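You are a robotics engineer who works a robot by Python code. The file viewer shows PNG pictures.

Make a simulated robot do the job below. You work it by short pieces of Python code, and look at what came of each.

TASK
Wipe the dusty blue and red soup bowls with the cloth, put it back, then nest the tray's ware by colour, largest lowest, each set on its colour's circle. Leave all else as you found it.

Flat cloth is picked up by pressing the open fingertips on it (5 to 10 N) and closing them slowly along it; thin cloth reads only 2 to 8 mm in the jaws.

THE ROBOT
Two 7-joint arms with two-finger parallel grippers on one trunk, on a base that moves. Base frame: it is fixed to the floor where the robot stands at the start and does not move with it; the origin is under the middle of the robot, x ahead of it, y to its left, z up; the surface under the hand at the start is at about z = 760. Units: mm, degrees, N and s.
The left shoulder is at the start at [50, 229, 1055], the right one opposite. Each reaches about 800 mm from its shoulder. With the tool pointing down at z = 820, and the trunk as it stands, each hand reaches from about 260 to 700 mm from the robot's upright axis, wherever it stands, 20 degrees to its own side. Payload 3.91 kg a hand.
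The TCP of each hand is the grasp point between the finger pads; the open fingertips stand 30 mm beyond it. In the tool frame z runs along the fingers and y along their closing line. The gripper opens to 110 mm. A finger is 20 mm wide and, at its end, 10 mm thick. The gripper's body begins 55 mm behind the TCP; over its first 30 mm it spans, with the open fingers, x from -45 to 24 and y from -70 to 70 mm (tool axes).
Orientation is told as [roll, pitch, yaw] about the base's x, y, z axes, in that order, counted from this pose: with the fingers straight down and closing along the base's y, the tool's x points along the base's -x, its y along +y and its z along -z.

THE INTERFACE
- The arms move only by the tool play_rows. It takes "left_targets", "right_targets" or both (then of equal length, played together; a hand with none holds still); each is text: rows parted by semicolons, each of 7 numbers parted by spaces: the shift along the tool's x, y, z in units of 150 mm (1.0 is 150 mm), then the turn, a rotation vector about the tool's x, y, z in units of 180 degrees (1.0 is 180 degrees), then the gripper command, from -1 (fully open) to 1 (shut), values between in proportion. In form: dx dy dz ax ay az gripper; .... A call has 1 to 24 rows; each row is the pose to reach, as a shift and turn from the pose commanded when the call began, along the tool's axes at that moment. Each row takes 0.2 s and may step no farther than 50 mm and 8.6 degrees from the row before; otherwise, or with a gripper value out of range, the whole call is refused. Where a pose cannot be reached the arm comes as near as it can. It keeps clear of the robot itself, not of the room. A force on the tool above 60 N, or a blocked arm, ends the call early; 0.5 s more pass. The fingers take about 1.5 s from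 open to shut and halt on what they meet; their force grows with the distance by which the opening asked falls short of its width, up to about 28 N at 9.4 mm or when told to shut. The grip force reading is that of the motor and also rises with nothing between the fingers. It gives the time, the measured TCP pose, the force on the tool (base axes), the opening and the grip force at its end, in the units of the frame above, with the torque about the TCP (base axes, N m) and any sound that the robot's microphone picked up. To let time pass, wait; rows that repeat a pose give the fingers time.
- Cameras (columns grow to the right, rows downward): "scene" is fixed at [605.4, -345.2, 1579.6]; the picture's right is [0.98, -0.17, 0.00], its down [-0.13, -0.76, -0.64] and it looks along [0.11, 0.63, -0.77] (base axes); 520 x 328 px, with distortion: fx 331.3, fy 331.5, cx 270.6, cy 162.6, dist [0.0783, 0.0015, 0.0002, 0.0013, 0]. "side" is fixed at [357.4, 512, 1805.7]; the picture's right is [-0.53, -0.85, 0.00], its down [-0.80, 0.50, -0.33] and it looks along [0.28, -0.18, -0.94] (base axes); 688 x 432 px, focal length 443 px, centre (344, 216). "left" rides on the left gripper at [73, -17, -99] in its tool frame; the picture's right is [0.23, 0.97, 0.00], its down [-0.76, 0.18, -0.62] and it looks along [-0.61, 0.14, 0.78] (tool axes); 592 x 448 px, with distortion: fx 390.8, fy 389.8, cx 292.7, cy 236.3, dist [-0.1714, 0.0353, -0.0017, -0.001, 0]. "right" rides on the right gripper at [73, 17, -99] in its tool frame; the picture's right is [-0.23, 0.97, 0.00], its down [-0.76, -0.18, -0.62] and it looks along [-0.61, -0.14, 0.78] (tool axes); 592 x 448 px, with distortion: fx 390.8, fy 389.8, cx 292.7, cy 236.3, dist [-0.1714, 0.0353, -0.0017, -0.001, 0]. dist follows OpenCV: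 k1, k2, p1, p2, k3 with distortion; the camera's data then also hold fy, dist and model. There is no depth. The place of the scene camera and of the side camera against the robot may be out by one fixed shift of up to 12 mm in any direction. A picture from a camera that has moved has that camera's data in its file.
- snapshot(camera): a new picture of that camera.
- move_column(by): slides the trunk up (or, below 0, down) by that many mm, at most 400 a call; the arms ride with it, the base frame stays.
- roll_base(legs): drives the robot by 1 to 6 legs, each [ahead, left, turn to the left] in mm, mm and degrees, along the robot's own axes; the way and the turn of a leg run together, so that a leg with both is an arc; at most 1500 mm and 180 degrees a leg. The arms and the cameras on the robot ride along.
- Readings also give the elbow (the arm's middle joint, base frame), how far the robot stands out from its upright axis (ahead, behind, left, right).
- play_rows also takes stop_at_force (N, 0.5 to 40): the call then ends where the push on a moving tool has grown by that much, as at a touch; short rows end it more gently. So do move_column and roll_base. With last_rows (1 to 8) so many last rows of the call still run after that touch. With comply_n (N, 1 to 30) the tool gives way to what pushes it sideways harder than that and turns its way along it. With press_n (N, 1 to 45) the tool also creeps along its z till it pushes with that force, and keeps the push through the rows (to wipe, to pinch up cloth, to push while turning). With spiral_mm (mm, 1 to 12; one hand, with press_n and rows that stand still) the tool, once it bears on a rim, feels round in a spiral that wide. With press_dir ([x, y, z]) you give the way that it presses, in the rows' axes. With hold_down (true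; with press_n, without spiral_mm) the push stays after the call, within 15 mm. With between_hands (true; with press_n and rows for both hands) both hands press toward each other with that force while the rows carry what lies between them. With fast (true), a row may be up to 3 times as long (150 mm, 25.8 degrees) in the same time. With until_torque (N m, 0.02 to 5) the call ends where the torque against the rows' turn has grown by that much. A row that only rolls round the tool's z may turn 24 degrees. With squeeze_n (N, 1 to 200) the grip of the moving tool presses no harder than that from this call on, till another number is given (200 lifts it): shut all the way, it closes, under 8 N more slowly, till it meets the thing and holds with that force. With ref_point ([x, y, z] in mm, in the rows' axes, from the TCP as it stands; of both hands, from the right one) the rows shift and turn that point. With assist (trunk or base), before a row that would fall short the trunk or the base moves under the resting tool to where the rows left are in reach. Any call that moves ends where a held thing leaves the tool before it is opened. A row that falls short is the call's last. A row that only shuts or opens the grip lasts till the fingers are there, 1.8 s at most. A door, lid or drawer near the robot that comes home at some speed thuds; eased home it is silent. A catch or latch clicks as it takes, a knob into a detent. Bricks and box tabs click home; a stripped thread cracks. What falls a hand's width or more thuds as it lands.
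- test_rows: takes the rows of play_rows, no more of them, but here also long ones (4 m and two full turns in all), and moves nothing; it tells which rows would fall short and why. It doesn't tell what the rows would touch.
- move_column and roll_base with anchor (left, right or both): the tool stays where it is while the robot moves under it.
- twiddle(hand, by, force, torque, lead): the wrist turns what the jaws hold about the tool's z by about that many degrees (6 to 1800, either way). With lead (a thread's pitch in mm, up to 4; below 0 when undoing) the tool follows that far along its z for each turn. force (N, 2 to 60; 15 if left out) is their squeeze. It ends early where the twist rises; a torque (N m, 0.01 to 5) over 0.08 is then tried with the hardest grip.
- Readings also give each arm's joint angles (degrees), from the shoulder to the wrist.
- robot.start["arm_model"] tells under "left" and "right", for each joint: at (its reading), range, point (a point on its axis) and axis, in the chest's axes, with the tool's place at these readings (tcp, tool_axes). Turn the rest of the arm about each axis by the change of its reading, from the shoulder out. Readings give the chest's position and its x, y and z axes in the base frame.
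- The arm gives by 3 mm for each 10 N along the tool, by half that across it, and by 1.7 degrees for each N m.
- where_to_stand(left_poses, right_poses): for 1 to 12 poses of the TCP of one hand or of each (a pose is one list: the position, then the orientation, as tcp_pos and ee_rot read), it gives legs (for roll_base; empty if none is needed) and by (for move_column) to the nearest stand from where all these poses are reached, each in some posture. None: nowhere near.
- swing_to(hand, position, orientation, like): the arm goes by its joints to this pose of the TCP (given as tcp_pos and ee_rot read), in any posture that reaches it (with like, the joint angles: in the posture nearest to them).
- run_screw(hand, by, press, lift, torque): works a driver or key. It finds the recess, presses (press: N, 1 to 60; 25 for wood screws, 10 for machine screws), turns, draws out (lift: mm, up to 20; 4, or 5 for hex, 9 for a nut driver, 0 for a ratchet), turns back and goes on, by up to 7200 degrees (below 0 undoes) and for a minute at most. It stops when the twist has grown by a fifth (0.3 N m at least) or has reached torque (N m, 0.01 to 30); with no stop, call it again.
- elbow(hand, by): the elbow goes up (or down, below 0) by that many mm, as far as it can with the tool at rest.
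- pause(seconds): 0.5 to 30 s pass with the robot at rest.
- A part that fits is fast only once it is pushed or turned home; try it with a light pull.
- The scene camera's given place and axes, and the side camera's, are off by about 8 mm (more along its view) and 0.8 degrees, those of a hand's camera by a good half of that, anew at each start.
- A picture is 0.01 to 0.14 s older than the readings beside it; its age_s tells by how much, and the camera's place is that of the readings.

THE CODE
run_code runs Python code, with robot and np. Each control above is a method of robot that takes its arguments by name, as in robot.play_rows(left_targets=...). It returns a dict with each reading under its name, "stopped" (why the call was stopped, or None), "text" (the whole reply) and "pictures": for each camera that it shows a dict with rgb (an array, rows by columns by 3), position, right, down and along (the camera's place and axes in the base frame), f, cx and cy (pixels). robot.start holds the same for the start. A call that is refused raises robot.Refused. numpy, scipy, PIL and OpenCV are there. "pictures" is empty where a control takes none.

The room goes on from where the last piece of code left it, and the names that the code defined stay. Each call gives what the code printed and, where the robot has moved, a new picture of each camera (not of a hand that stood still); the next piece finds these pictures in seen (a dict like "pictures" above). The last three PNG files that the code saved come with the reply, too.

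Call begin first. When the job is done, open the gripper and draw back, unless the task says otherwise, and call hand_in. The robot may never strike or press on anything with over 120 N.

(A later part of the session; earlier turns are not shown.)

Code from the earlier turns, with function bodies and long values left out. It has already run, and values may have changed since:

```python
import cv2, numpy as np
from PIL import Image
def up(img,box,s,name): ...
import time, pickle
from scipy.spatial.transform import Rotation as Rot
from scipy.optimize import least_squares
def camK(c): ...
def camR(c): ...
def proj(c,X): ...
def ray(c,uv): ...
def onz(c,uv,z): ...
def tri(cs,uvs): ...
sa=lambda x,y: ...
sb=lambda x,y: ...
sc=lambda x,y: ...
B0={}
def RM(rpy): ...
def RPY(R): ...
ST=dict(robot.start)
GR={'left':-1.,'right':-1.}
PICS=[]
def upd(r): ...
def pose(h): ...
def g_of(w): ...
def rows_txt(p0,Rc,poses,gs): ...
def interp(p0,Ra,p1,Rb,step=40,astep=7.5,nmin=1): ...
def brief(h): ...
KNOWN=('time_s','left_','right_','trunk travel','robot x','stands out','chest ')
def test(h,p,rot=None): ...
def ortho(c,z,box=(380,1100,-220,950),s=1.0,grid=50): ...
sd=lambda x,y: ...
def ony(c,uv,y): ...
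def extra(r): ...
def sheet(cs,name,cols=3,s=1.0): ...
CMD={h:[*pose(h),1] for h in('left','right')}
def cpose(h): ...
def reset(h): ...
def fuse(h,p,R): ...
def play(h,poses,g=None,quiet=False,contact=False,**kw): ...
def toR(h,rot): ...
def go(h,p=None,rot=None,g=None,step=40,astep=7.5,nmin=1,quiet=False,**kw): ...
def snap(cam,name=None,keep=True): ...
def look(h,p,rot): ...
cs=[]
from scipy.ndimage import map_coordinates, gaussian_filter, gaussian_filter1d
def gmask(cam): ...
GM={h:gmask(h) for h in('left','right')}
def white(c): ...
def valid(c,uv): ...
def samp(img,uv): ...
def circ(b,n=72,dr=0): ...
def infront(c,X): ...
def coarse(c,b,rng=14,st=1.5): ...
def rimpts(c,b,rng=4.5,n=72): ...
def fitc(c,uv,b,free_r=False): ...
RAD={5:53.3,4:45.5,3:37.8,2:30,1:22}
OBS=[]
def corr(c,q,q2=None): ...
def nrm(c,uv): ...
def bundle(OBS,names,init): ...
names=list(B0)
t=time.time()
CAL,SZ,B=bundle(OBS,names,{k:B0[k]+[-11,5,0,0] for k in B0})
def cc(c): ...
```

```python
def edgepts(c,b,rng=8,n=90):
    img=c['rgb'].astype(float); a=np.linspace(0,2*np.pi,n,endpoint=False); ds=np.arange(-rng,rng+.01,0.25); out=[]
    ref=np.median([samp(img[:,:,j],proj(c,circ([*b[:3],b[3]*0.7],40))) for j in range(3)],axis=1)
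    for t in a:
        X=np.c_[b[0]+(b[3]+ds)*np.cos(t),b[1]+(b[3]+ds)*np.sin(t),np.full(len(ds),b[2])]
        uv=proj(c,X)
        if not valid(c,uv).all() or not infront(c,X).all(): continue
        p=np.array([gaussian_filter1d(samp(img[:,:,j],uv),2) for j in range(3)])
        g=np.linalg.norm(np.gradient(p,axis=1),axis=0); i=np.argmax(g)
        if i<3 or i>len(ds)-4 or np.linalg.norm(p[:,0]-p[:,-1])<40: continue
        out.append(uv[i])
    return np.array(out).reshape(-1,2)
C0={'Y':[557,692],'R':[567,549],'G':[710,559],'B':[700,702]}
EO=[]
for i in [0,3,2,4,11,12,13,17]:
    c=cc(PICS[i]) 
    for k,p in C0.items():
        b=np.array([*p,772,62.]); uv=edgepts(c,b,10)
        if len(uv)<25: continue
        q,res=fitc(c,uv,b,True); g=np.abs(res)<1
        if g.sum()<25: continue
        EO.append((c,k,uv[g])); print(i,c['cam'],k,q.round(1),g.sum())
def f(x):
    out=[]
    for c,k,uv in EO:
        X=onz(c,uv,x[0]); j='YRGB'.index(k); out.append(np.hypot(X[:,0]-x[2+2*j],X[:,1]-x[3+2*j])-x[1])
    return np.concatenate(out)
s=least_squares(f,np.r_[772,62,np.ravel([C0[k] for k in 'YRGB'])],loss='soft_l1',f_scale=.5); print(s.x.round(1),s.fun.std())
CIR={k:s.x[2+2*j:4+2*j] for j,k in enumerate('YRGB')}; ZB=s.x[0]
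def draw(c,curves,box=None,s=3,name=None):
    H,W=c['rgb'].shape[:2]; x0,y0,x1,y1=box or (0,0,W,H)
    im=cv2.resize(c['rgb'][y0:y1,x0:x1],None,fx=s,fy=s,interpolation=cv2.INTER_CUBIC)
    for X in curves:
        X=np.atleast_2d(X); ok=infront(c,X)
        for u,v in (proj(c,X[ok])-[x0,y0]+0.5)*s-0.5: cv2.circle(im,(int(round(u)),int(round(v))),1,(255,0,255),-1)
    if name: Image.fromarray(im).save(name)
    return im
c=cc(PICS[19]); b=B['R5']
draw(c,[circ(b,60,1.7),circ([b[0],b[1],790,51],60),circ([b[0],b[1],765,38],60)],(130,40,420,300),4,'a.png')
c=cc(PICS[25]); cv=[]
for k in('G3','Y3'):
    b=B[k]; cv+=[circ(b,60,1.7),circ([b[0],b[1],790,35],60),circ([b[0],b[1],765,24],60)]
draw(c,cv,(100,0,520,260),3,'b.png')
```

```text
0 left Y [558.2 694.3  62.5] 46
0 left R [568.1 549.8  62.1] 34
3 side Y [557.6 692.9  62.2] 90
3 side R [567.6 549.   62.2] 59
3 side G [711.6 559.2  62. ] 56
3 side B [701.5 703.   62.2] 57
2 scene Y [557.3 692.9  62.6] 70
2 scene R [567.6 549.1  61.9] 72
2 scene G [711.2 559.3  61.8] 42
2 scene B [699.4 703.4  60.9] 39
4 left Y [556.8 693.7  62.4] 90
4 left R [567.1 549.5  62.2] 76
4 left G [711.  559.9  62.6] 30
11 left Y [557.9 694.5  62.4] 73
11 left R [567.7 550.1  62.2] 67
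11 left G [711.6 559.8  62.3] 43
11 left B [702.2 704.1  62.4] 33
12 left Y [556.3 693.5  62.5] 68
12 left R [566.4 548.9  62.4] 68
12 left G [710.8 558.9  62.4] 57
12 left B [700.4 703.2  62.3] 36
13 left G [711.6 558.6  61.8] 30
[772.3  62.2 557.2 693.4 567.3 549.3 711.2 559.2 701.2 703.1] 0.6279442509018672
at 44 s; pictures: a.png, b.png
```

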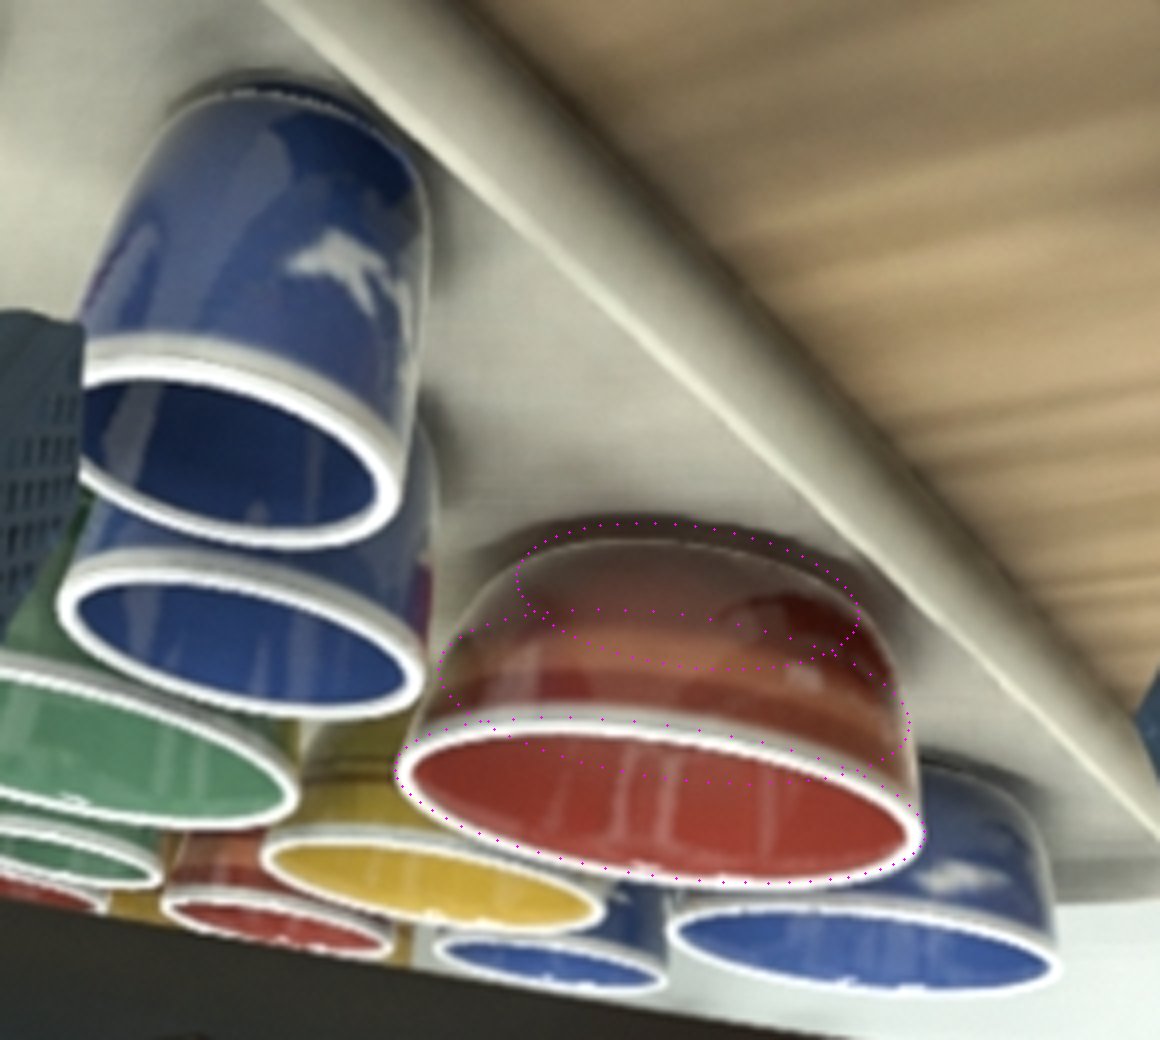

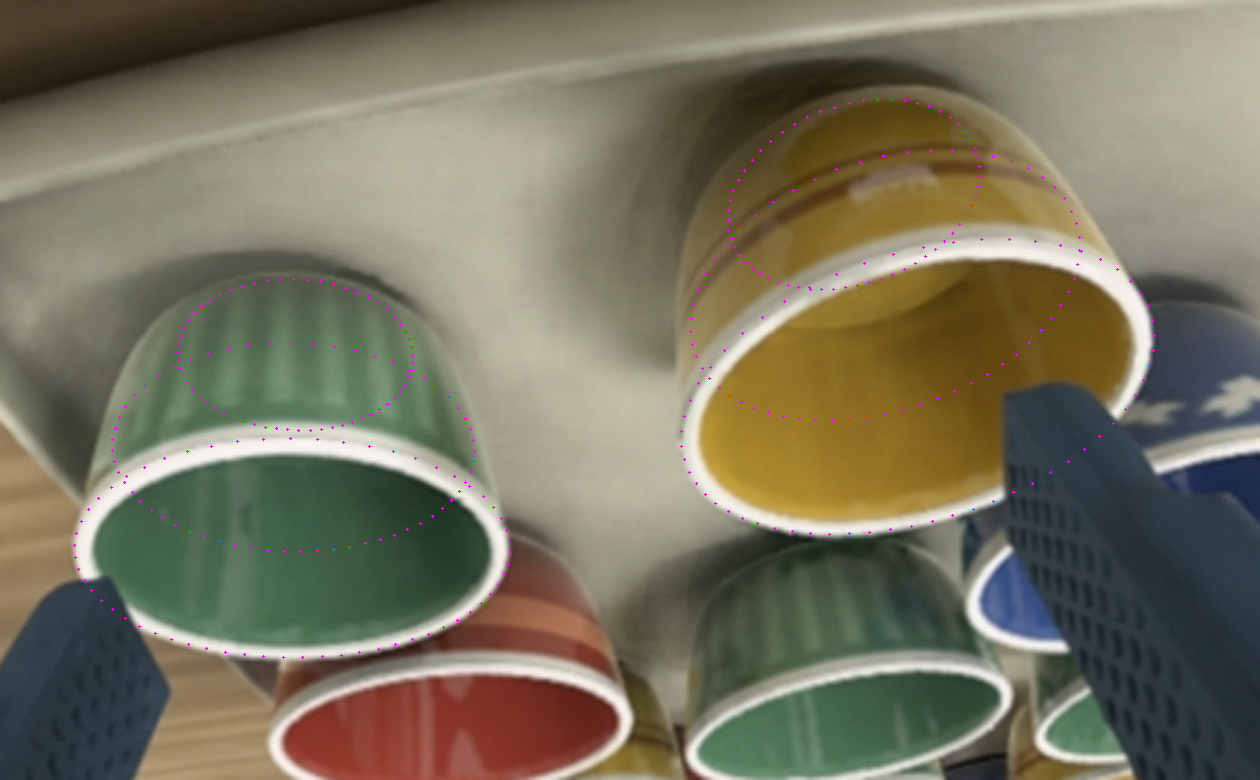

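```python
AM=robot.start['arm_model']
def chest(): return np.array(ST['chest position']),np.array(ST['chest axes']).T
def fk(h,q,ch=None):
    m=AM[h]; R=np.eye(3); t=np.zeros(3); pts=[]; axs=[]
    for j in range(7):
        p=R@np.array(m['point'][j])+t; a=R@np.array(m['axis'][j]); a/=np.linalg.norm(a)
        pts.append(p); axs.append(a)
        Q=Rot.from_rotvec(a*np.radians(q[j]-m['at'][j])).as_matrix()
        R=Q@R; t=Q@(t-p)+p
    tcp=R@np.array(m['tcp'])+t; Rt=R@np.array(m['tool_axes']).T
    cp,cR=ch or chest()
    return cR@tcp+cp,cR@Rt,np.array(pts)@cR.T+cp,np.array(axs)@cR.T
for h in('left','right'):
    p,R,pts,_=fk(h,ST[h+'_joint angles']); print(h,p.round(1),RPY(R).round(1),ST[h+'_tcp_pos'],ST[h+'_ee_rot'],pts[3].round(0),ST[h+'_elbow'])
    print(np.linalg.norm(pts[3]-pts[1]),np.linalg.norm(pts[5]-pts[3]),np.linalg.norm(p-pts[5]))
    for j4 in(2,10,20,30,40):
        q=list(ST[h+'_joint angles']); q[3]=j4; pts=fk(h,q)[2]; print(j4,np.linalg.norm(pts[5]-pts[1]).round(0),end='; ')
    print()
S=cc(PICS[3]); C=cc(PICS[2])
for n,a,b in [('board near right',sc(1081,686),sb(118,355)),('board near left',sc(640,1011),sb(83,136)),('board far right',sc(802,297),sb(458,297)),('board far left',sc(377,575),sb(381,97)),
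 ('cloth far right',sc(611,117),sb(644,245)),('cloth far left',sc(286,321),sb(562,94)),('cloth near left',sc(463,620),sb(338,113)),('cloth near right',sc(804,390),sb(392,276)),
 ('table far left',sc(41,450),sb(526,10)),('table far right',sa(672,15),sb(1143,1012)),
 ('tray far left',sa(55,475),sb(672,320)),('tray near right',sa(1112,620),sb(183,1066)),('tray near left',sa(525,1073),sb(82,437)),
 ('rail end',np.array([229,64.]),sb(738,10)),('towel corner',sa(272,258),sb(772,390)),('towel corner2',sa(608,35),sb(990,735)),('towel top',sa(208,0),sb(850,140))]:
    X,e=tri([S,C],[a,b]); print(n,X.round(0),e)
print('near edge',onz(S,[[565,175],[400,305],[245,431]],760).round(0))
print('knee at 1055',onz(S,[[478,362]],400).round(0))
```

```text
left [450.1 499.7 999.3] [ 0.2  0.  -0. ] [451.7, 499.3, 999.8] [0.2, -0.1, -0.1] [ 150.  522. 1187.] [150.7, 522.8, 1188.5]
310.68543015643957 300.65232254511113 190.00000094999956
2 611.0; 10 611.0; 20 608.0; 30 600.0; 40 587.0; 
right [ 469.7  -62.6 1002.3] [ 0.4  0.1 -0.3] [469.8, -61.8, 1002.5] [0.3, 0.1, -0.2] [ 342. -334. 1221.] [342.3, -335.9, 1221.8]
310.6160402808397 300.70940419633297 190.00002730543724
2 611.0; 10 611.0; 20 608.0; 30 600.0; 40 587.0; 
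board near right [497. 467. 768.] [array([-0.1, -0.1]), array([-0.1,  0. ])]
board near left [476. 762. 772.] [array([-0.3, -0.3]), array([-0.2,  0.1])]
board far right [793. 487. 768.] [array([0.3, 0.4]), array([ 0.3, -0.2])]
board far left [773. 784. 767.] [array([0.3, 0.3]), array([ 0.2, -0.1])]
cloth far right [974. 532. 760.] [array([0., 0.]), array([ 0., -0.])]
cloth far left [957. 768. 759.] [array([-0., -0.]), array([-0.,  0.])]
cloth near left [722. 752. 776.] [array([-0.7, -0.8]), array([-0.5,  0.3])]
cloth near right [738. 516. 775.] [array([-0.1, -0.1]), array([-0.1,  0. ])]
table far left [958. 929. 755.] [array([0.5, 0.6]), array([ 0.4, -0.3])]
table far right [1068. -154.  753.] [array([0.1, 0.2]), array([ 0.2, -0.1])]
tray far left [960. 415. 780.] [array([-0.3, -0.4]), array([-0.3,  0.2])]
tray near right [ 514. -101.  776.] [array([-0.6, -0.4]), array([-0.7,  0.4])]
tray near left [469. 371. 780.] [array([0.4, 0.4]), array([ 0.4, -0.2])]
rail end [ 954.  407. 1076.] [array([-0. , -0.1]), array([-0.,  0.])]
towel corner [962. 241. 880.] [array([-0.3, -0.5]), array([-0.5,  0.3])]
towel corner2 [993. -31. 877.] [array([-0. , -0.1]), array([-0.1,  0. ])]
towel top [ 970.  253. 1087.] [array([0.7, 1.3]), array([ 1. , -0.8])]
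near edge [[ 449. -214.  760.]
 [ 403.  333.  760.]
 [ 360.  763.  760.]]
knee at 1055 [[155. 167. 400.]]
at 44 s; pictures: none, as the robot has not moved
```

```python
def base():
    cp,cR=chest(); return np.array([cp[0],cp[1],np.degrees(np.arctan2(cR[1,0],cR[0,0]))])
def knee_clear(b,front=175):
    a=np.radians(b[2]); Rz=np.array([[np.cos(a),-np.sin(a)],[np.sin(a),np.cos(a)]])
    pts=np.array([[front,180],[front,-180],[0,235],[0,-235],[-200,235],[-200,-235],[-295,150],[-295,-150]])@Rz.T+b[:2]
    return ((430-0.09*pts[:,1])-pts[:,0]).min()
def leg_to(b0,b1):
    a=np.radians(b0[2]); d=np.array(b1[:2])-b0[:2]
    return [float(d[0]*np.cos(a)+d[1]*np.sin(a)),float(-d[0]*np.sin(a)+d[1]*np.cos(a)),0.]
def roll(legs,**kw):
    r=upd(robot.roll_base(legs=legs,**kw)); reset('left'); reset('right')
    print('base',base().round(1),ST['robot x, y, heading'],'knee clear',knee_clear(base()).round(0),r['stopped'],extra(r),ST['chest position']); return r
def slide(x,y,**kw): return roll([leg_to(base(),[x,y])],**kw)
def turn(hd,**kw): return roll([[0,0,float(hd-base()[2])]],**kw)
def reach_ok(h,poses):
    p0,Ra=cpose(h)
    if len(poses)>24: poses=[poses[i] for i in np.linspace(0,len(poses)-1,24).round().astype(int)]
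    t=robot.test_rows(**{h+'_targets':rows_txt(p0,Ra,poses,[GR[h]]*len(poses))})['text']
    return t.startswith('every row'),t
def go(h,p=None,rot=None,g=None,step=25,astep=5,nmin=1,quiet=False,check=True,**kw):
    p0,Ra=cpose(h); p=p0 if p is None else np.asarray(p,float)
    ps=interp(p0,Ra,p,toR(h,rot),step,astep,nmin)
    if check:
        ok,t=reach_ok(h,ps)
        if not ok: raise RuntimeError(t)
    r=play(h,ps,g,quiet,**kw)
    if not quiet: print(brief(h),ST[h+'_joint angles'])
    return r
go('right',[340,-260,1000],[0,0,0])
go('left',[400,330,1000],[0,0,0])
turn(-40); slide(80,190)
```

```text
right p=[340.5, -258.8, 1000.9] r=[-0.1, -0.1, 0.1] F=[-0.8, 0.4, 1.0] T=[-0.01, 0.0, 0.01] open=109.8 gf=0.0 [93.4, 69.2, -98.0, 130.5, -92.4, 85.6, -118.6]
left p=[399.9, 328.6, 1000.8] r=[0.3, -0.2, 0.0] F=[0.0, -0.3, -0.2] T=[-0.03, 0.02, -0.02] open=109.9 gf=0.1 [70.6, 70.8, -71.2, 114.5, 84.2, -93.1, 42.4]
base [ -0.6  -0.4 -39.8] [1.4, 3.9, -39.8] knee clear 179.0 None [] [-0.6, -0.4, 1209.9]
base [ 81.1 192.3 -39.7] [81.1, 191.4, -39.7] knee clear 80.0 None [] [81.1, 192.3, 1209.4]
at 53 s; pictures: scene, right, left, side
```

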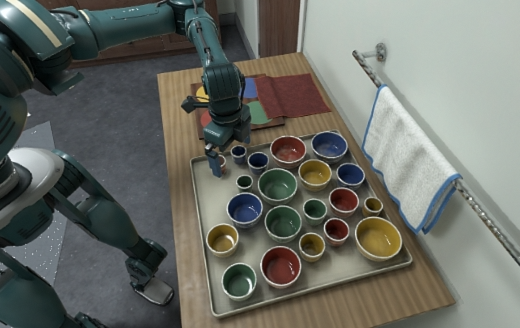

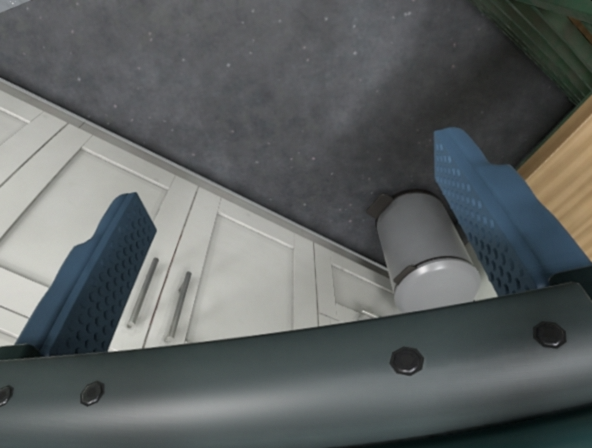

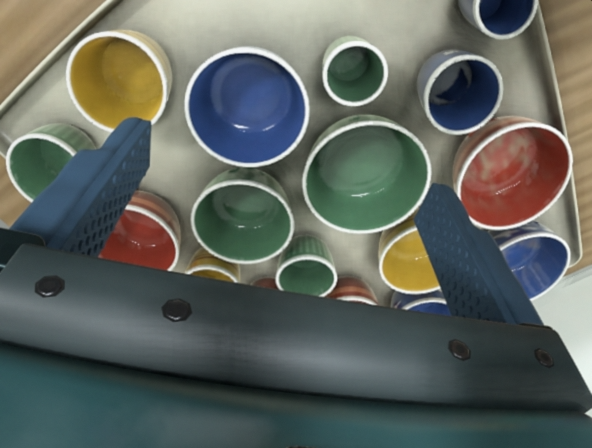

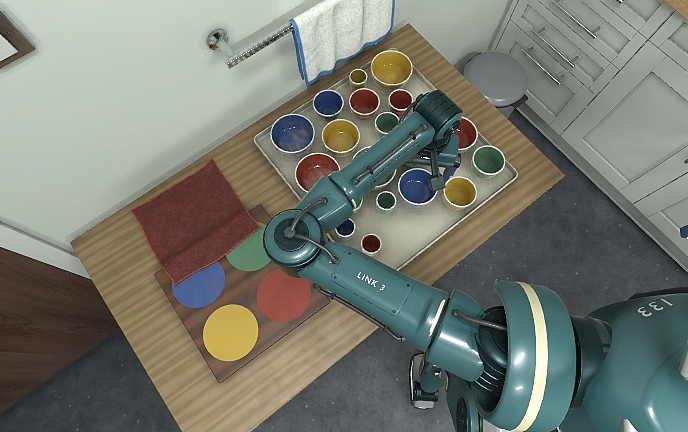

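```python
slide(112,190)
def locate(c,b,rng=8,free_r=False,minpts=24):
    b=np.array(b,float); co=coarse(c,b,rng,2 if rng>6 else 1)
    if co is None or co[0]<35: return None
    b[:2]+=co[1:]; pts=rimpts(c,b,3.5)
    if len(pts)<minpts: return None
    q,res=fitc(c,pts[:,:2],b,free_r); g=np.abs(res)<1
    if g.sum()<minpts: return None
    q,res=fitc(c,pts[g,:2],b,free_r)
    return q,int(g.sum()),float(res.std())
def survey(c,keys=None,rng=6):
    c=cc(c); out={}
    for k in keys or B:
        v=B[k][:3]-c['position']
        if -v[2]/np.linalg.norm(v)<0.55: continue
        r=locate(c,B[k],rng,True)
        if r: out[k]=r[0]; print(' ',k,(r[0][:2]-B[k][:2]).round(1),'dr',(r[0][2]-B[k][3]).round(2),r[1],round(r[2],2))
    return out
c=snap('left'); survey(c)
s=cc(snap('side')); b=np.array([555,318,813.8,22.6]); print(locate(s,b,16,True)); 
c=look('left',[740,330,950],[0,0,0]); survey(c); up(c['rgb'],(100,0,500,320),3,'a.png')
c=look('left',[820,320,940],[0,-8,0]); survey(c); up(c['rgb'],(100,0,500,320),3,'b.png')
```

```text
base [112.4 190.2 -39.6] [114.3, 192.3, -39.8] knee clear 48.0 None [] [112.4, 190.2, 1210.9]
  B5 [-0.2  0.5] dr -0.21 41 0.11
  R5 [0.3 0.7] dr 0.03 62 0.15
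  G5 [-0.1  0.9] dr -0.05 72 0.11
  B4 [0.  1.1] dr -0.11 63 0.06
  G4 [-0.3  1.2] dr -0.14 72 0.11
  Y4 [-0.3  0.7] dr -0.09 36 0.13
  Y3 [-0.   1.3] dr -0.05 54 0.09
  B2 [0.3 0.9] dr -0.05 72 0.07
  G2 [-0.8  1. ] dr -0.06 54 0.12
  G1 [0.2 1. ] dr -0.04 53 0.05
(array([552.98059613, 319.63381425,  22.59763799]), 35, 0.311175948723556)
left p=[740.4, 330.0, 948.6] r=[0.1, 0.0, 0.0] F=[-0.5, 0.2, -0.8] T=[-0.01, -0.03, 0.0] open=109.9 gf=0.1
  R5 [0.  1.2] dr 0.15 72 0.1
  Y4 [-0.4  0.9] dr -0.02 39 0.15
left p=[821.2, 320.3, 939.6] r=[0.3, -8.0, 0.0] F=[0.1, -0.3, 0.3] T=[0.03, 0.01, -0.01] open=109.9 gf=0.1
  B5 [0.3 0.7] dr 0.22 72 0.11
  Y4 [0.1 0.3] dr 0.15 40 0.06
  B3 [-0.   0.7] dr -0.13 26 0.11
at 59 s; pictures: scene, right, left, side, a.png, b.png
```

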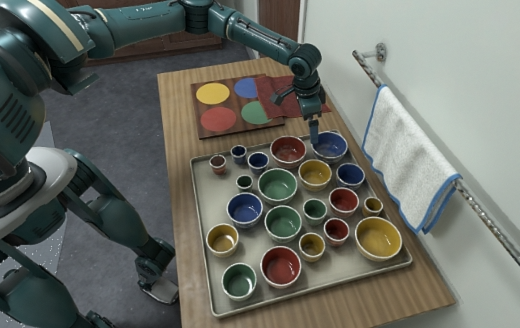

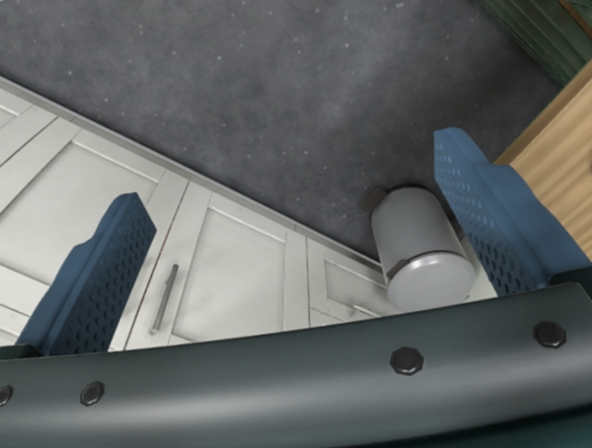

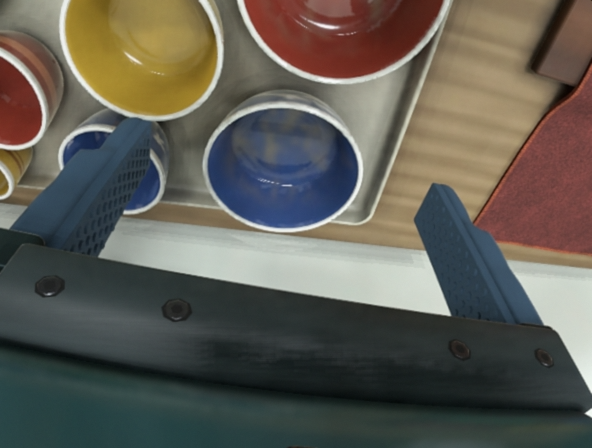

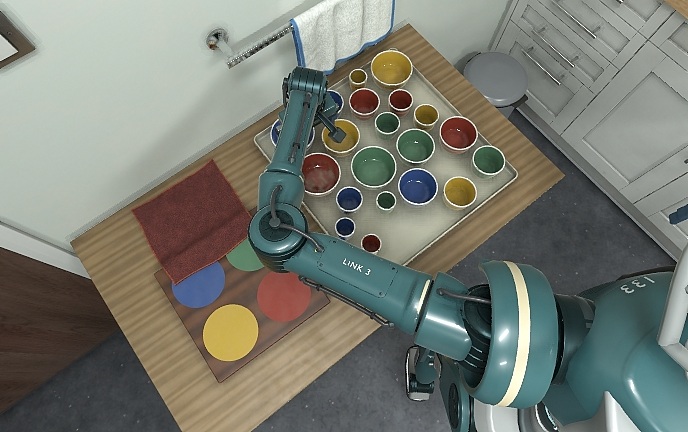

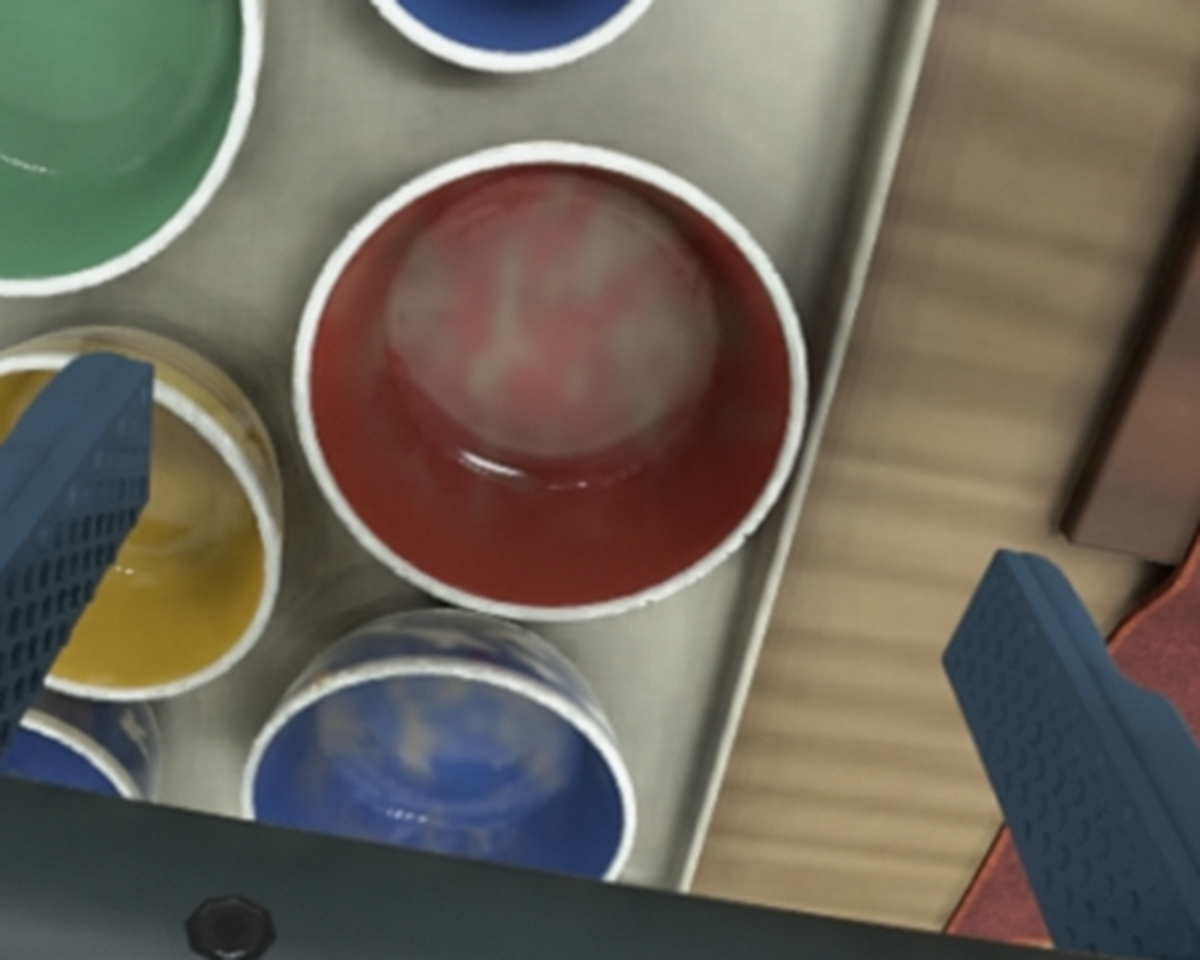

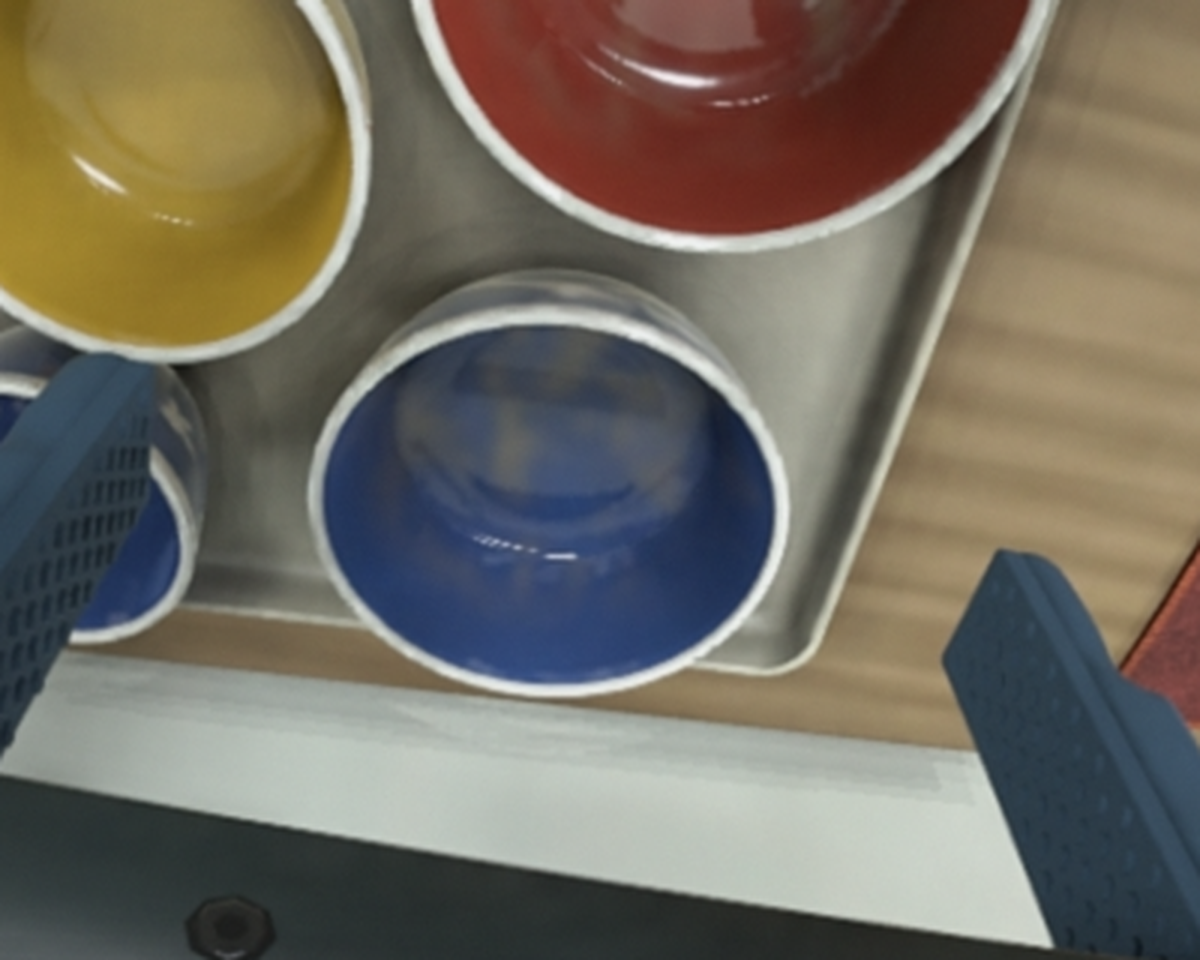

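```python
B['R1']=np.array([553,319.6,813.8,22.6])
def toolpts(h,c,P_): 
    p,R=c['tcp']; return p+np.asarray(P_,float)@R.T
def seg(a,b,n=12): return np.linspace(a,b,n)
def fingers(c,w):
    cv=[]
    for s in(-1,1):
        y=s*w/2
        cv+=[seg([-10,y,30],[10,y,30]),seg([10,y,30],[10,y,0]),seg([-10,y,30],[-10,y,0]),seg([10,y,30],[10,y+s*10,30],6)]
    return [toolpts(None,c,x) for x in cv]
c=cc(PICS[-1]); i1=draw(c,fingers(c,109.9),(60,90,540,300),3)
go('left',[634,626,950],[0,0,0],g=1)
go('left',[634,626,815])
c=cc(snap('left')); i2=draw(c,fingers(c,0),(60,90,540,300),3); sheet([i1,i2],'a.png',1)
go('left',[634,626,795],step=1,stop_at_force=3)
upd(robot.pause(seconds=0.6)); print(brief('left'))
go('left',[634,626,830])
```

```text
left p=[632.4, 625.0, 951.8] r=[0.0, -0.3, -0.2] F=[-0.1, 1.0, -0.4] T=[0.0, -0.01, 0.02] open=0.1 gf=22.1 [58.4, 123.1, -93.3, 93.0, 107.5, -59.6, 4.2]
left p=[633.8, 626.7, 816.5] r=[0.1, -0.3, -0.2] F=[-0.1, 0.3, -0.7] T=[-0.04, -0.03, -0.01] open=0.1 gf=22.0 [61.5, 106.7, -117.2, 81.3, 114.0, -38.6, 0.5]
  ! stopped in row 15 (left hand): the force on the tool changed by as much as was asked; the commanded pose now lies on the row's line, as far along as the tool got ["stopped in row 15 (left hand): the force on the tool changed by as much as was asked; the commanded pose now lies on the row's line, as far along as the tool got"]
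left p=[634.4, 626.3, 804.5] r=[0.1, -0.2, -0.2] F=[0.7, -0.2, -0.5] T=[-0.03, -0.01, 0.02] open=0.1 gf=21.9 [61.9, 104.5, -119.8, 79.5, 116.2, -36.8, -0.7]
left p=[634.3, 626.5, 804.5] r=[0.1, -0.2, -0.2] F=[0.4, -0.7, -0.4] T=[0.02, -0.01, 0.03] open=0.1 gf=21.8
left p=[632.6, 624.4, 829.4] r=[0.2, -0.3, -0.1] F=[0.0, -0.3, -0.8] T=[-0.03, -0.01, -0.04] open=0.1 gf=21.6 [60.3, 108.6, -114.0, 83.4, 112.0, -40.4, 2.0]
at 69 s; pictures: scene, left, side, a.png
```

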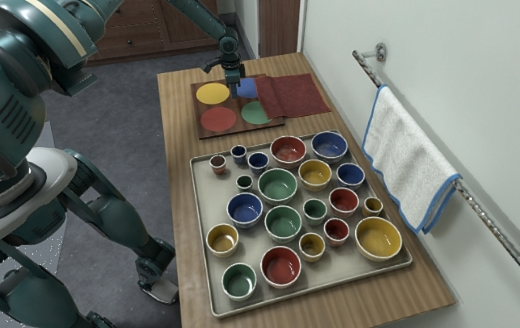

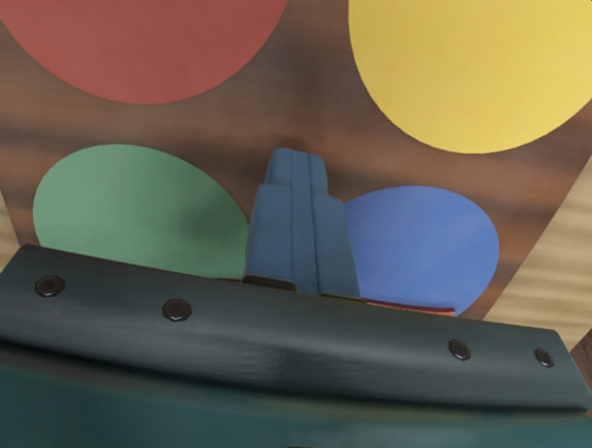

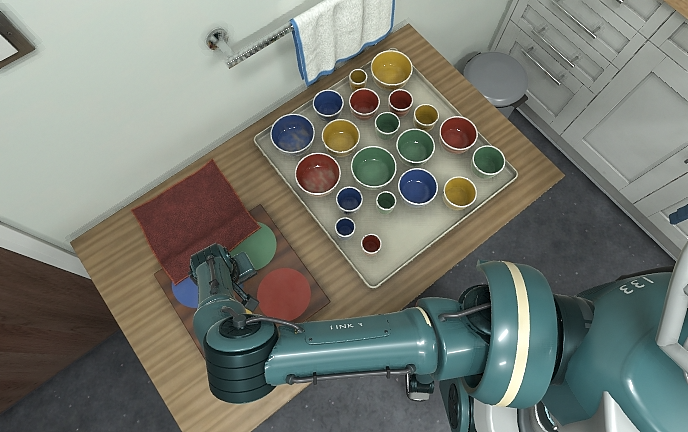

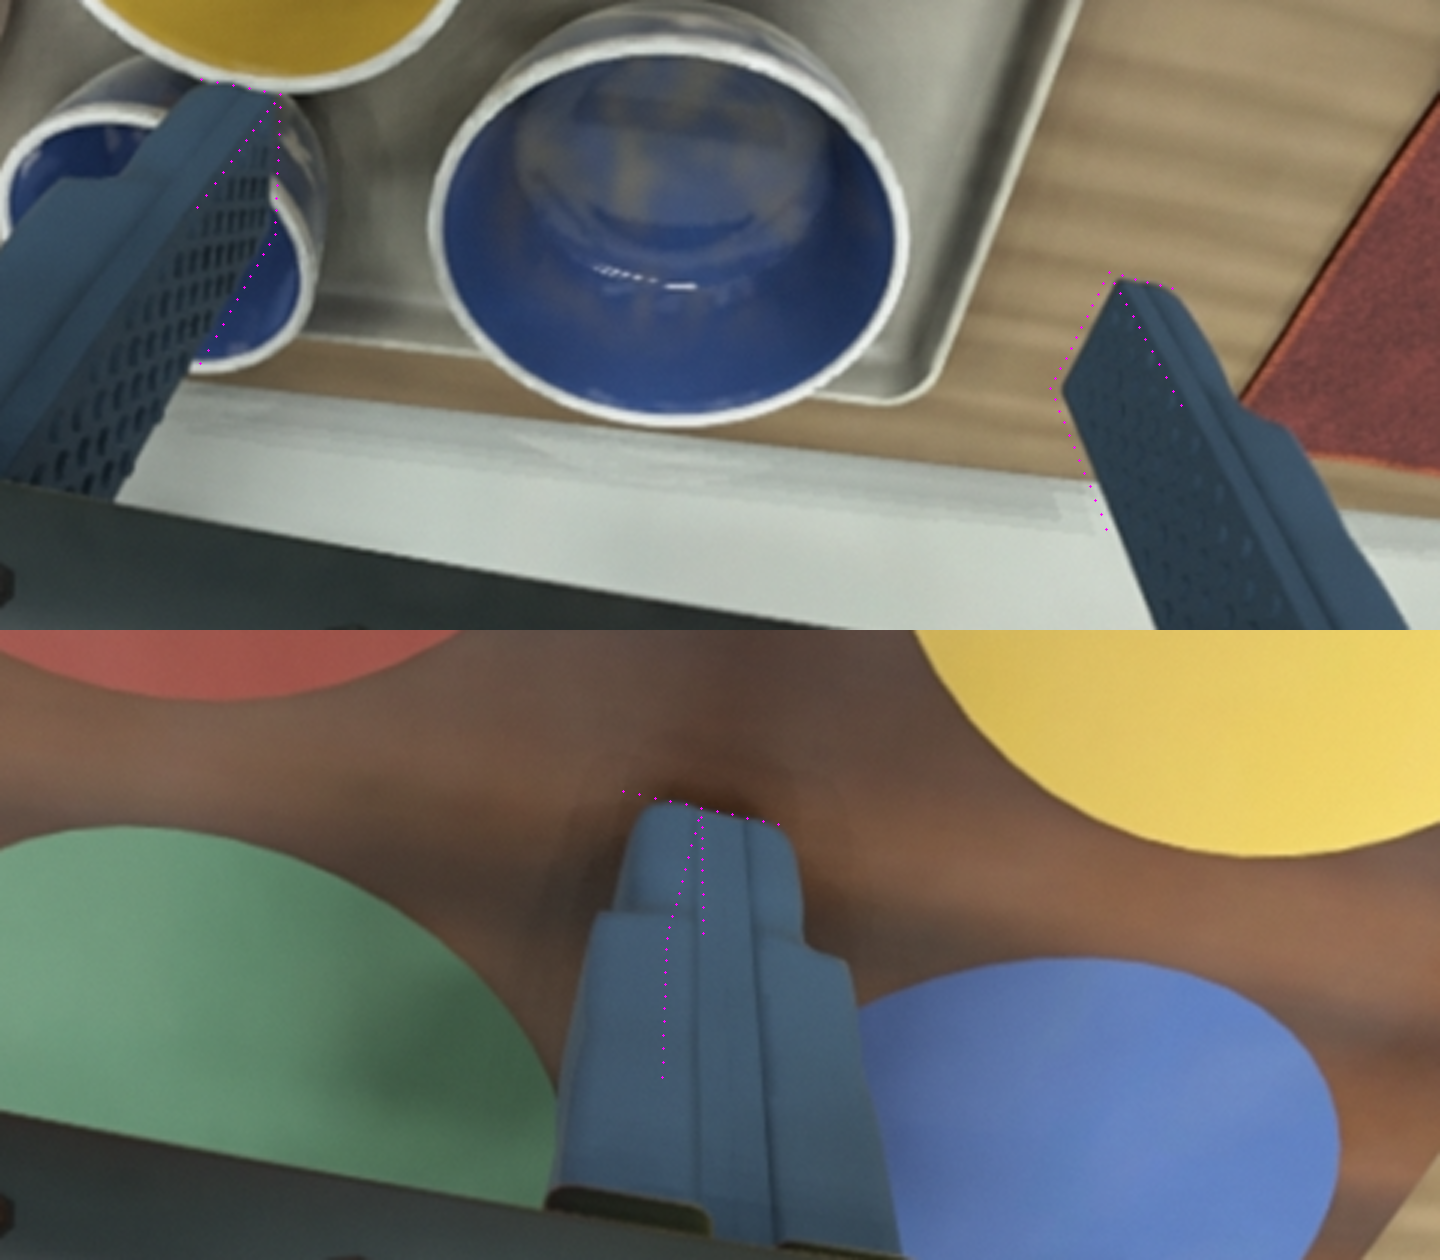

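```python
go('left',[634,626,807],quiet=True,step=10)
for z in (805,804,803,802,801):
    go('left',[634,626,z],quiet=True,contact=True,check=False); upd(robot.pause(seconds=0.8)); print(z,brief('left'))
    if ST['left_force'][2]>7 or ST['left_force'][2]<-7: break
go('left',[634,626,860])
```

```text
805 left p=[633.5, 625.6, 805.0] r=[0.1, -0.2, -0.1] F=[0.2, -0.3, 0.2] T=[0.0, -0.01, -0.02] open=0.1 gf=21.7
804 left p=[633.3, 625.8, 804.4] r=[0.1, -0.2, -0.1] F=[-0.5, -0.1, 1.8] T=[0.03, 0.05, 0.01] open=0.1 gf=22.2
803 left p=[633.4, 625.8, 804.4] r=[0.1, -0.1, -0.2] F=[-0.8, 1.1, 5.3] T=[0.02, 0.07, 0.0] open=0.1 gf=21.8
802 left p=[633.4, 625.8, 804.4] r=[0.1, -0.1, -0.2] F=[-1.8, 0.8, 5.1] T=[-0.02, 0.07, -0.01] open=0.1 gf=21.9
801 left p=[633.4, 625.8, 804.4] r=[0.1, 0.0, -0.2] F=[-1.7, -0.4, 7.9] T=[-0.03, 0.06, 0.0] open=0.1 gf=22.1
left p=[634.7, 626.1, 860.5] r=[0.2, 0.0, -0.2] F=[-0.7, 0.2, 0.3] T=[0.02, 0.01, -0.03] open=0.1 gf=22.4 [58.8, 112.6, -107.7, 86.2, 110.0, -45.4, 2.9]
at 77 s; pictures: scene, left, side
```

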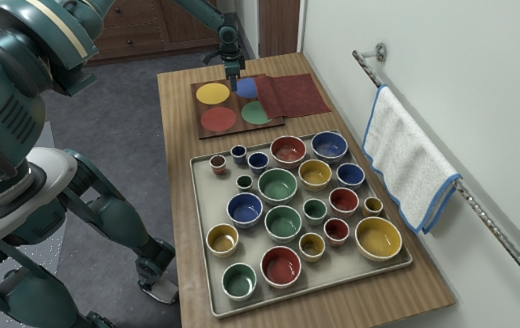

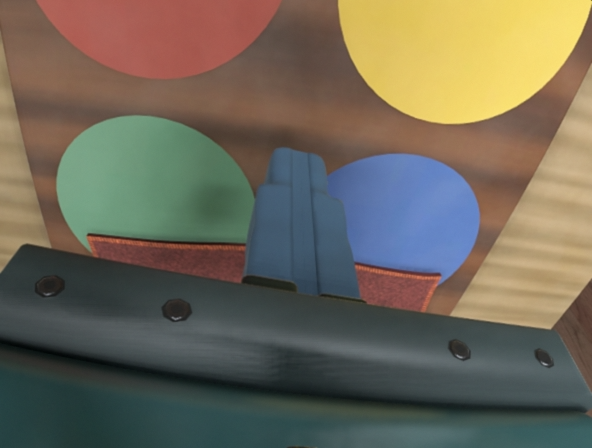

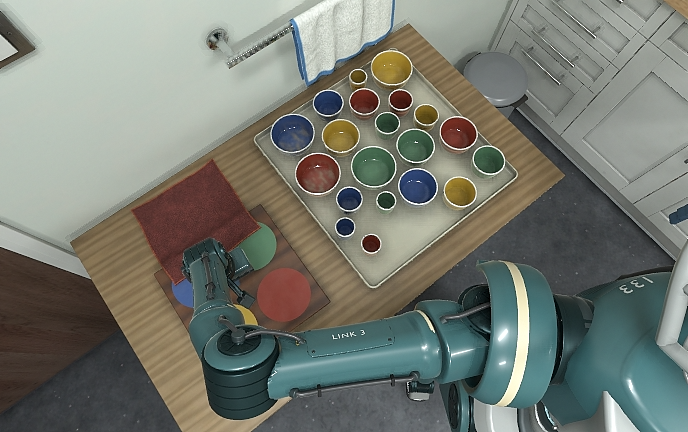

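```python
DZ=2.1
def cc(c):
    d=corr(c,CAL[c['cam']])
    d['position']=d['position']+(-DZ*c['tcp'][1][:,2] if 'tcp' in c else np.array([0,0,DZ]))
    return d
for k in B: B[k][2]=815.9
ZB=774.4; RIMTOP=1.6
def extra(r):
    return [l for l in r['text'].split('\n') if l.strip() and not l.startswith(KNOWN) and 'joints allow a turn' not in l and l!=r['stopped']]
def grip(h,w,rows=1,**kw):
    g=1. if w<=0 else g_of(w)
    r=play(h,[cpose(h)]*rows,g,contact=True,**kw); print('grip',brief(h)); return r
def wait(h,s=0.8):
    upd(robot.pause(seconds=s)); print('rest',brief(h)); return np.array(ST[h+'_force'])
def pinch_pose(b,ang,sgn=1,lean=8,depth=18):
    u=np.array([np.cos(np.radians(ang)),np.sin(np.radians(ang)),0]); l=np.radians(lean)
    z=-np.sin(l)*u+np.array([0,0,-np.cos(l)]); y=sgn*(np.cos(l)*u+np.array([0,0,-np.sin(l)])); x=np.cross(y,z)
    top=np.array([b[0],b[1],b[2]+RIMTOP])+u*(b[3]-0.3)
    return top+z*(depth-30),np.c_[x,y,z]
p,R=pinch_pose(B['R5']+[0,0.8,0,0],90); print(p,RPY(R))
go('left',[700,520,920],g=g_of(28))
go('left',p-R[:,2]*50,R)
c=snap('left'); survey(c,['R5'])
go('left',p,step=4,stop_at_force=3)
```

```text
[770.84629849 388.35920775 829.38321682] [-8.00000000e+00  0.00000000e+00 -3.18055468e-15]
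left p=[700.3, 520.7, 918.0] r=[0.2, 0.0, -0.2] F=[1.1, -0.1, -0.4] T=[0.0, 0.01, 0.03] open=27.8 gf=0.1 [56.2, 106.3, -85.7, 91.2, 99.3, -61.8, 22.5]
left p=[769.6, 396.1, 877.9] r=[-8.0, 0.2, 0.0] F=[-1.2, 0.5, 0.0] T=[0.0, 0.02, 0.01] open=27.8 gf=0.1 [56.8, 85.1, -80.7, 76.9, 100.7, -62.5, 27.1]
  R5 [0.5 1.7] dr 0.57 41 0.09
left p=[771.0, 388.7, 829.5] r=[-8.0, 0.2, 0.0] F=[0.0, 0.3, 0.5] T=[0.0, 0.02, 0.01] open=27.8 gf=0.0 [52.4, 79.9, -82.2, 71.7, 101.8, -56.6, 25.6]
at 83 s; pictures: scene, left, side
```

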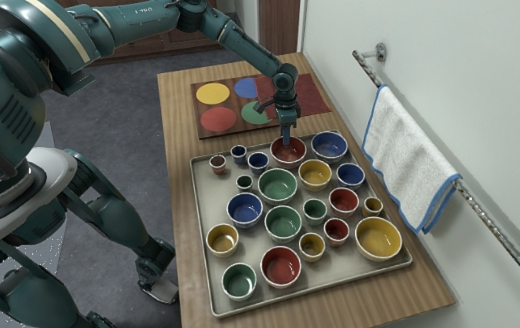

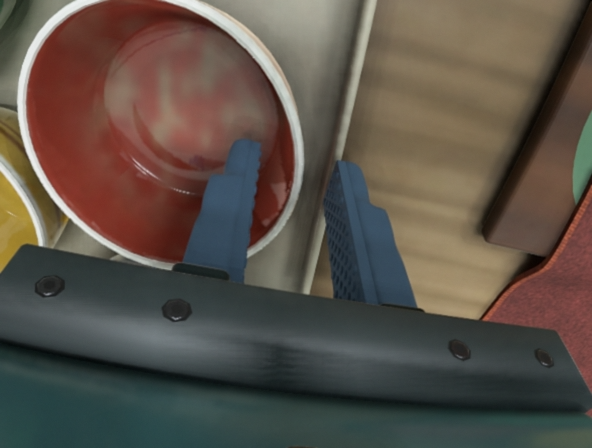

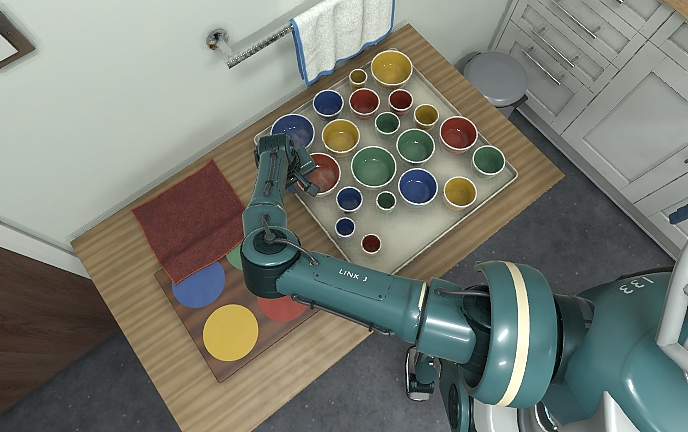

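```python
grip('left',0); wait('left')
p,R=cpose('left')
go('left',p+[0,0,25],step=5); wait('left')
def fit3d(c,b,n=3):
    # rim circle of known radius: centre and tilt from one picture
    b=np.array(b,float); co=coarse(c,b,8,1); b[:2]+=co[1:]
    pts=rimpts(c,b,4.5)[:,:2]; v=ray(c,pts); o=c['position']
    def f(x):
        nn=np.array([x[3],x[4],1.]); nn/=np.linalg.norm(nn); t=((x[:3]-o)@nn)/(v@nn)
        return np.r_[np.linalg.norm(o+v*t[:,None]-x[:3],axis=1)-b[3],x[3:]*0.3]
    s=least_squares(f,[*b[:3],0,0],loss='soft_l1',f_scale=.3)
    return s.x[:3].round(1),np.degrees(s.x[3:]).round(1),len(pts),s.fun.std().round(2)
c=cc(snap('left')); print(fit3d(c,B['R5']+[0,0,25,0]))
```

```text
grip left p=[773.4, 386.5, 832.1] r=[-8.6, -0.1, 0.0] F=[1.5, -0.4, 3.3] T=[-0.39, -0.03, 0.05] open=3.9 gf=28.5
rest left p=[773.3, 386.7, 832.0] r=[-8.9, -0.1, 0.0] F=[0.1, -0.7, 3.9] T=[-0.39, 0.01, 0.09] open=3.8 gf=28.1
left p=[771.1, 388.7, 854.2] r=[-8.1, 0.0, -0.2] F=[-1.0, 0.1, -1.7] T=[0.08, 0.01, 0.01] open=3.2 gf=27.5 [54.1, 82.4, -80.6, 74.6, 100.9, -59.7, 26.8]
rest left p=[771.2, 389.0, 854.5] r=[-8.2, 0.0, -0.1] F=[0.0, 0.2, -1.8] T=[0.11, -0.01, 0.04] open=3.2 gf=28.4
(array([767.6, 336.4, 837.4]), array([-0.6, -3.1]), 25, np.float64(0.34))
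at 87 s; pictures: scene, left, side
```

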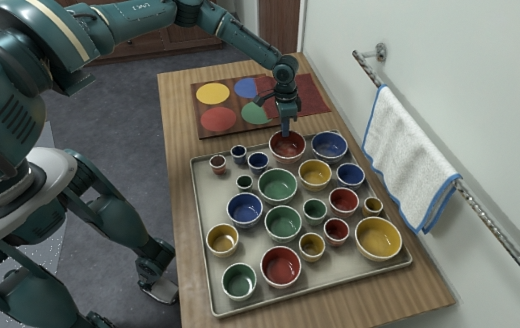

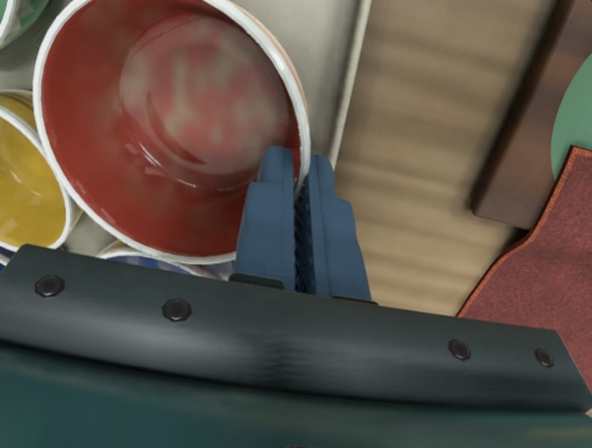

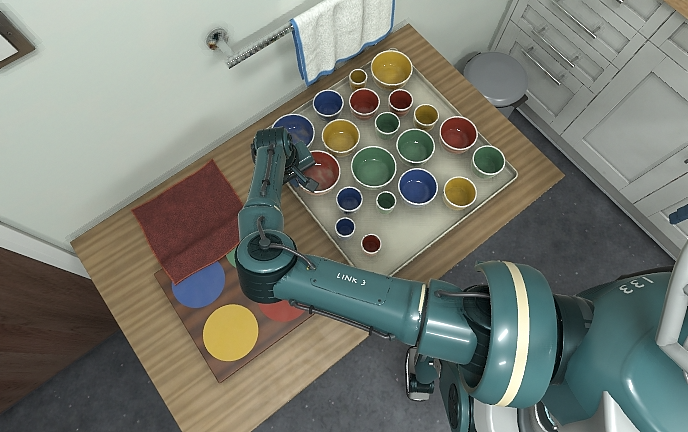

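```python
BODY={'left':[(0,262),(18,238),(562,322),(592,385),(592,448),(0,448)],'right':[(0,352),(580,278),(592,290),(592,448),(0,448)]}
def dynmask(c,w):
    h=c['cam']; m=np.zeros((448,592),np.uint8); cv2.fillPoly(m,[np.array(BODY[h],np.int32)],1); d=cc(c)
    for s in(-1,1):
        for z0,z1,th in((31,8,12),(12,-55,19)):
            Q=[[x,s*(w/2+y),z] for x in(-12,12) for y in(-2.5,th) for z in(z0,z1)]
            uv=proj(d,toolpts(h,c,Q)); cv2.fillConvexPoly(m,cv2.convexHull(uv.round().astype(np.int32)),1)
    return cv2.dilate(m,np.ones((5,5),np.uint8))
def snap(cam,name=None,keep=True):
    r=robot.snapshot(camera=cam); c=dict(r['pictures'][cam]); c['cam']=cam; c['t']=ST['time_s']
    if cam in('left','right'):
        c['tcp']=pose(cam); c['cmd']=cpose(cam); c['open']=ST[cam+'_opening']; c['mask']=dynmask(c,c['open'])
    if keep: PICS.append(c)
    if name: Image.fromarray(c['rgb']).save(name)
    return c
def circ3(x,r,n=72,dr=0):
    nn=np.array([x[3],x[4],1.]); nn/=np.linalg.norm(nn); e1=np.cross([0,1,0],nn); e1/=np.linalg.norm(e1); e2=np.cross(nn,e1)
    a=np.linspace(0,2*np.pi,n,endpoint=False); return x[:3]+(r+dr)*(np.outer(np.cos(a),e1)+np.outer(np.sin(a),e2))
def fit3d(c,b,rng=8,prior=0.3):
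    b=np.array(b,float); co=coarse(c,b,rng,1)
    if co is not None and co[0]>20: b[:2]+=co[1:]
    x=np.r_[b[:3],0,0]; o=c['position']
    for it in range(2):
        pts=rimpts(c,b,4.5)[:,:2]
        if len(pts)<12: return None
        v=ray(c,pts)
        def f(x):
            nn=np.array([x[3],x[4],1.]); nn/=np.linalg.norm(nn); t=((x[:3]-o)@nn)/(v@nn)
            return np.r_[np.linalg.norm(o+v*t[:,None]-x[:3],axis=1)-b[3],x[3:]*prior]
        s=least_squares(f,x,loss='cauchy',f_scale=.25); x=s.x; b[:3]=x[:3]
    return x[:3].round(1),np.degrees(x[3:]).round(1),len(pts),float(np.median(np.abs(s.fun)).round(2))
p,R=cpose('left')
go('left',p+[0,0,70])
go('left',[557,700+54,900],[-11.3,0,0])
p,R=cpose('left'); c=cc(snap('left')); r=fit3d(c,[p[0]-3,p[1]-55,p[2]-13,54.4]); print(r, r[0]-p)
```

```text
left p=[770.5, 389.5, 923.3] r=[-8.1, 0.0, -0.1] F=[-0.4, 0.4, -1.9] T=[0.1, 0.01, -0.01] open=3.2 gf=28.2 [58.7, 87.9, -75.3, 80.9, 99.0, -69.3, 29.8]
left p=[557.8, 752.9, 899.4] r=[-11.2, 0.3, 0.2] F=[-1.0, -0.5, -2.2] T=[0.09, 0.01, -0.01] open=3.2 gf=27.9 [76.3, 124.3, -119.6, 63.6, 128.9, -65.0, -36.0]
(array([554.3, 700.1, 885.7]), array([-0.2, -1. ]), 32, 0.04) [ -2.83333333 -53.71666667 -14.2       ]
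at 92 s; pictures: scene, left, side
```

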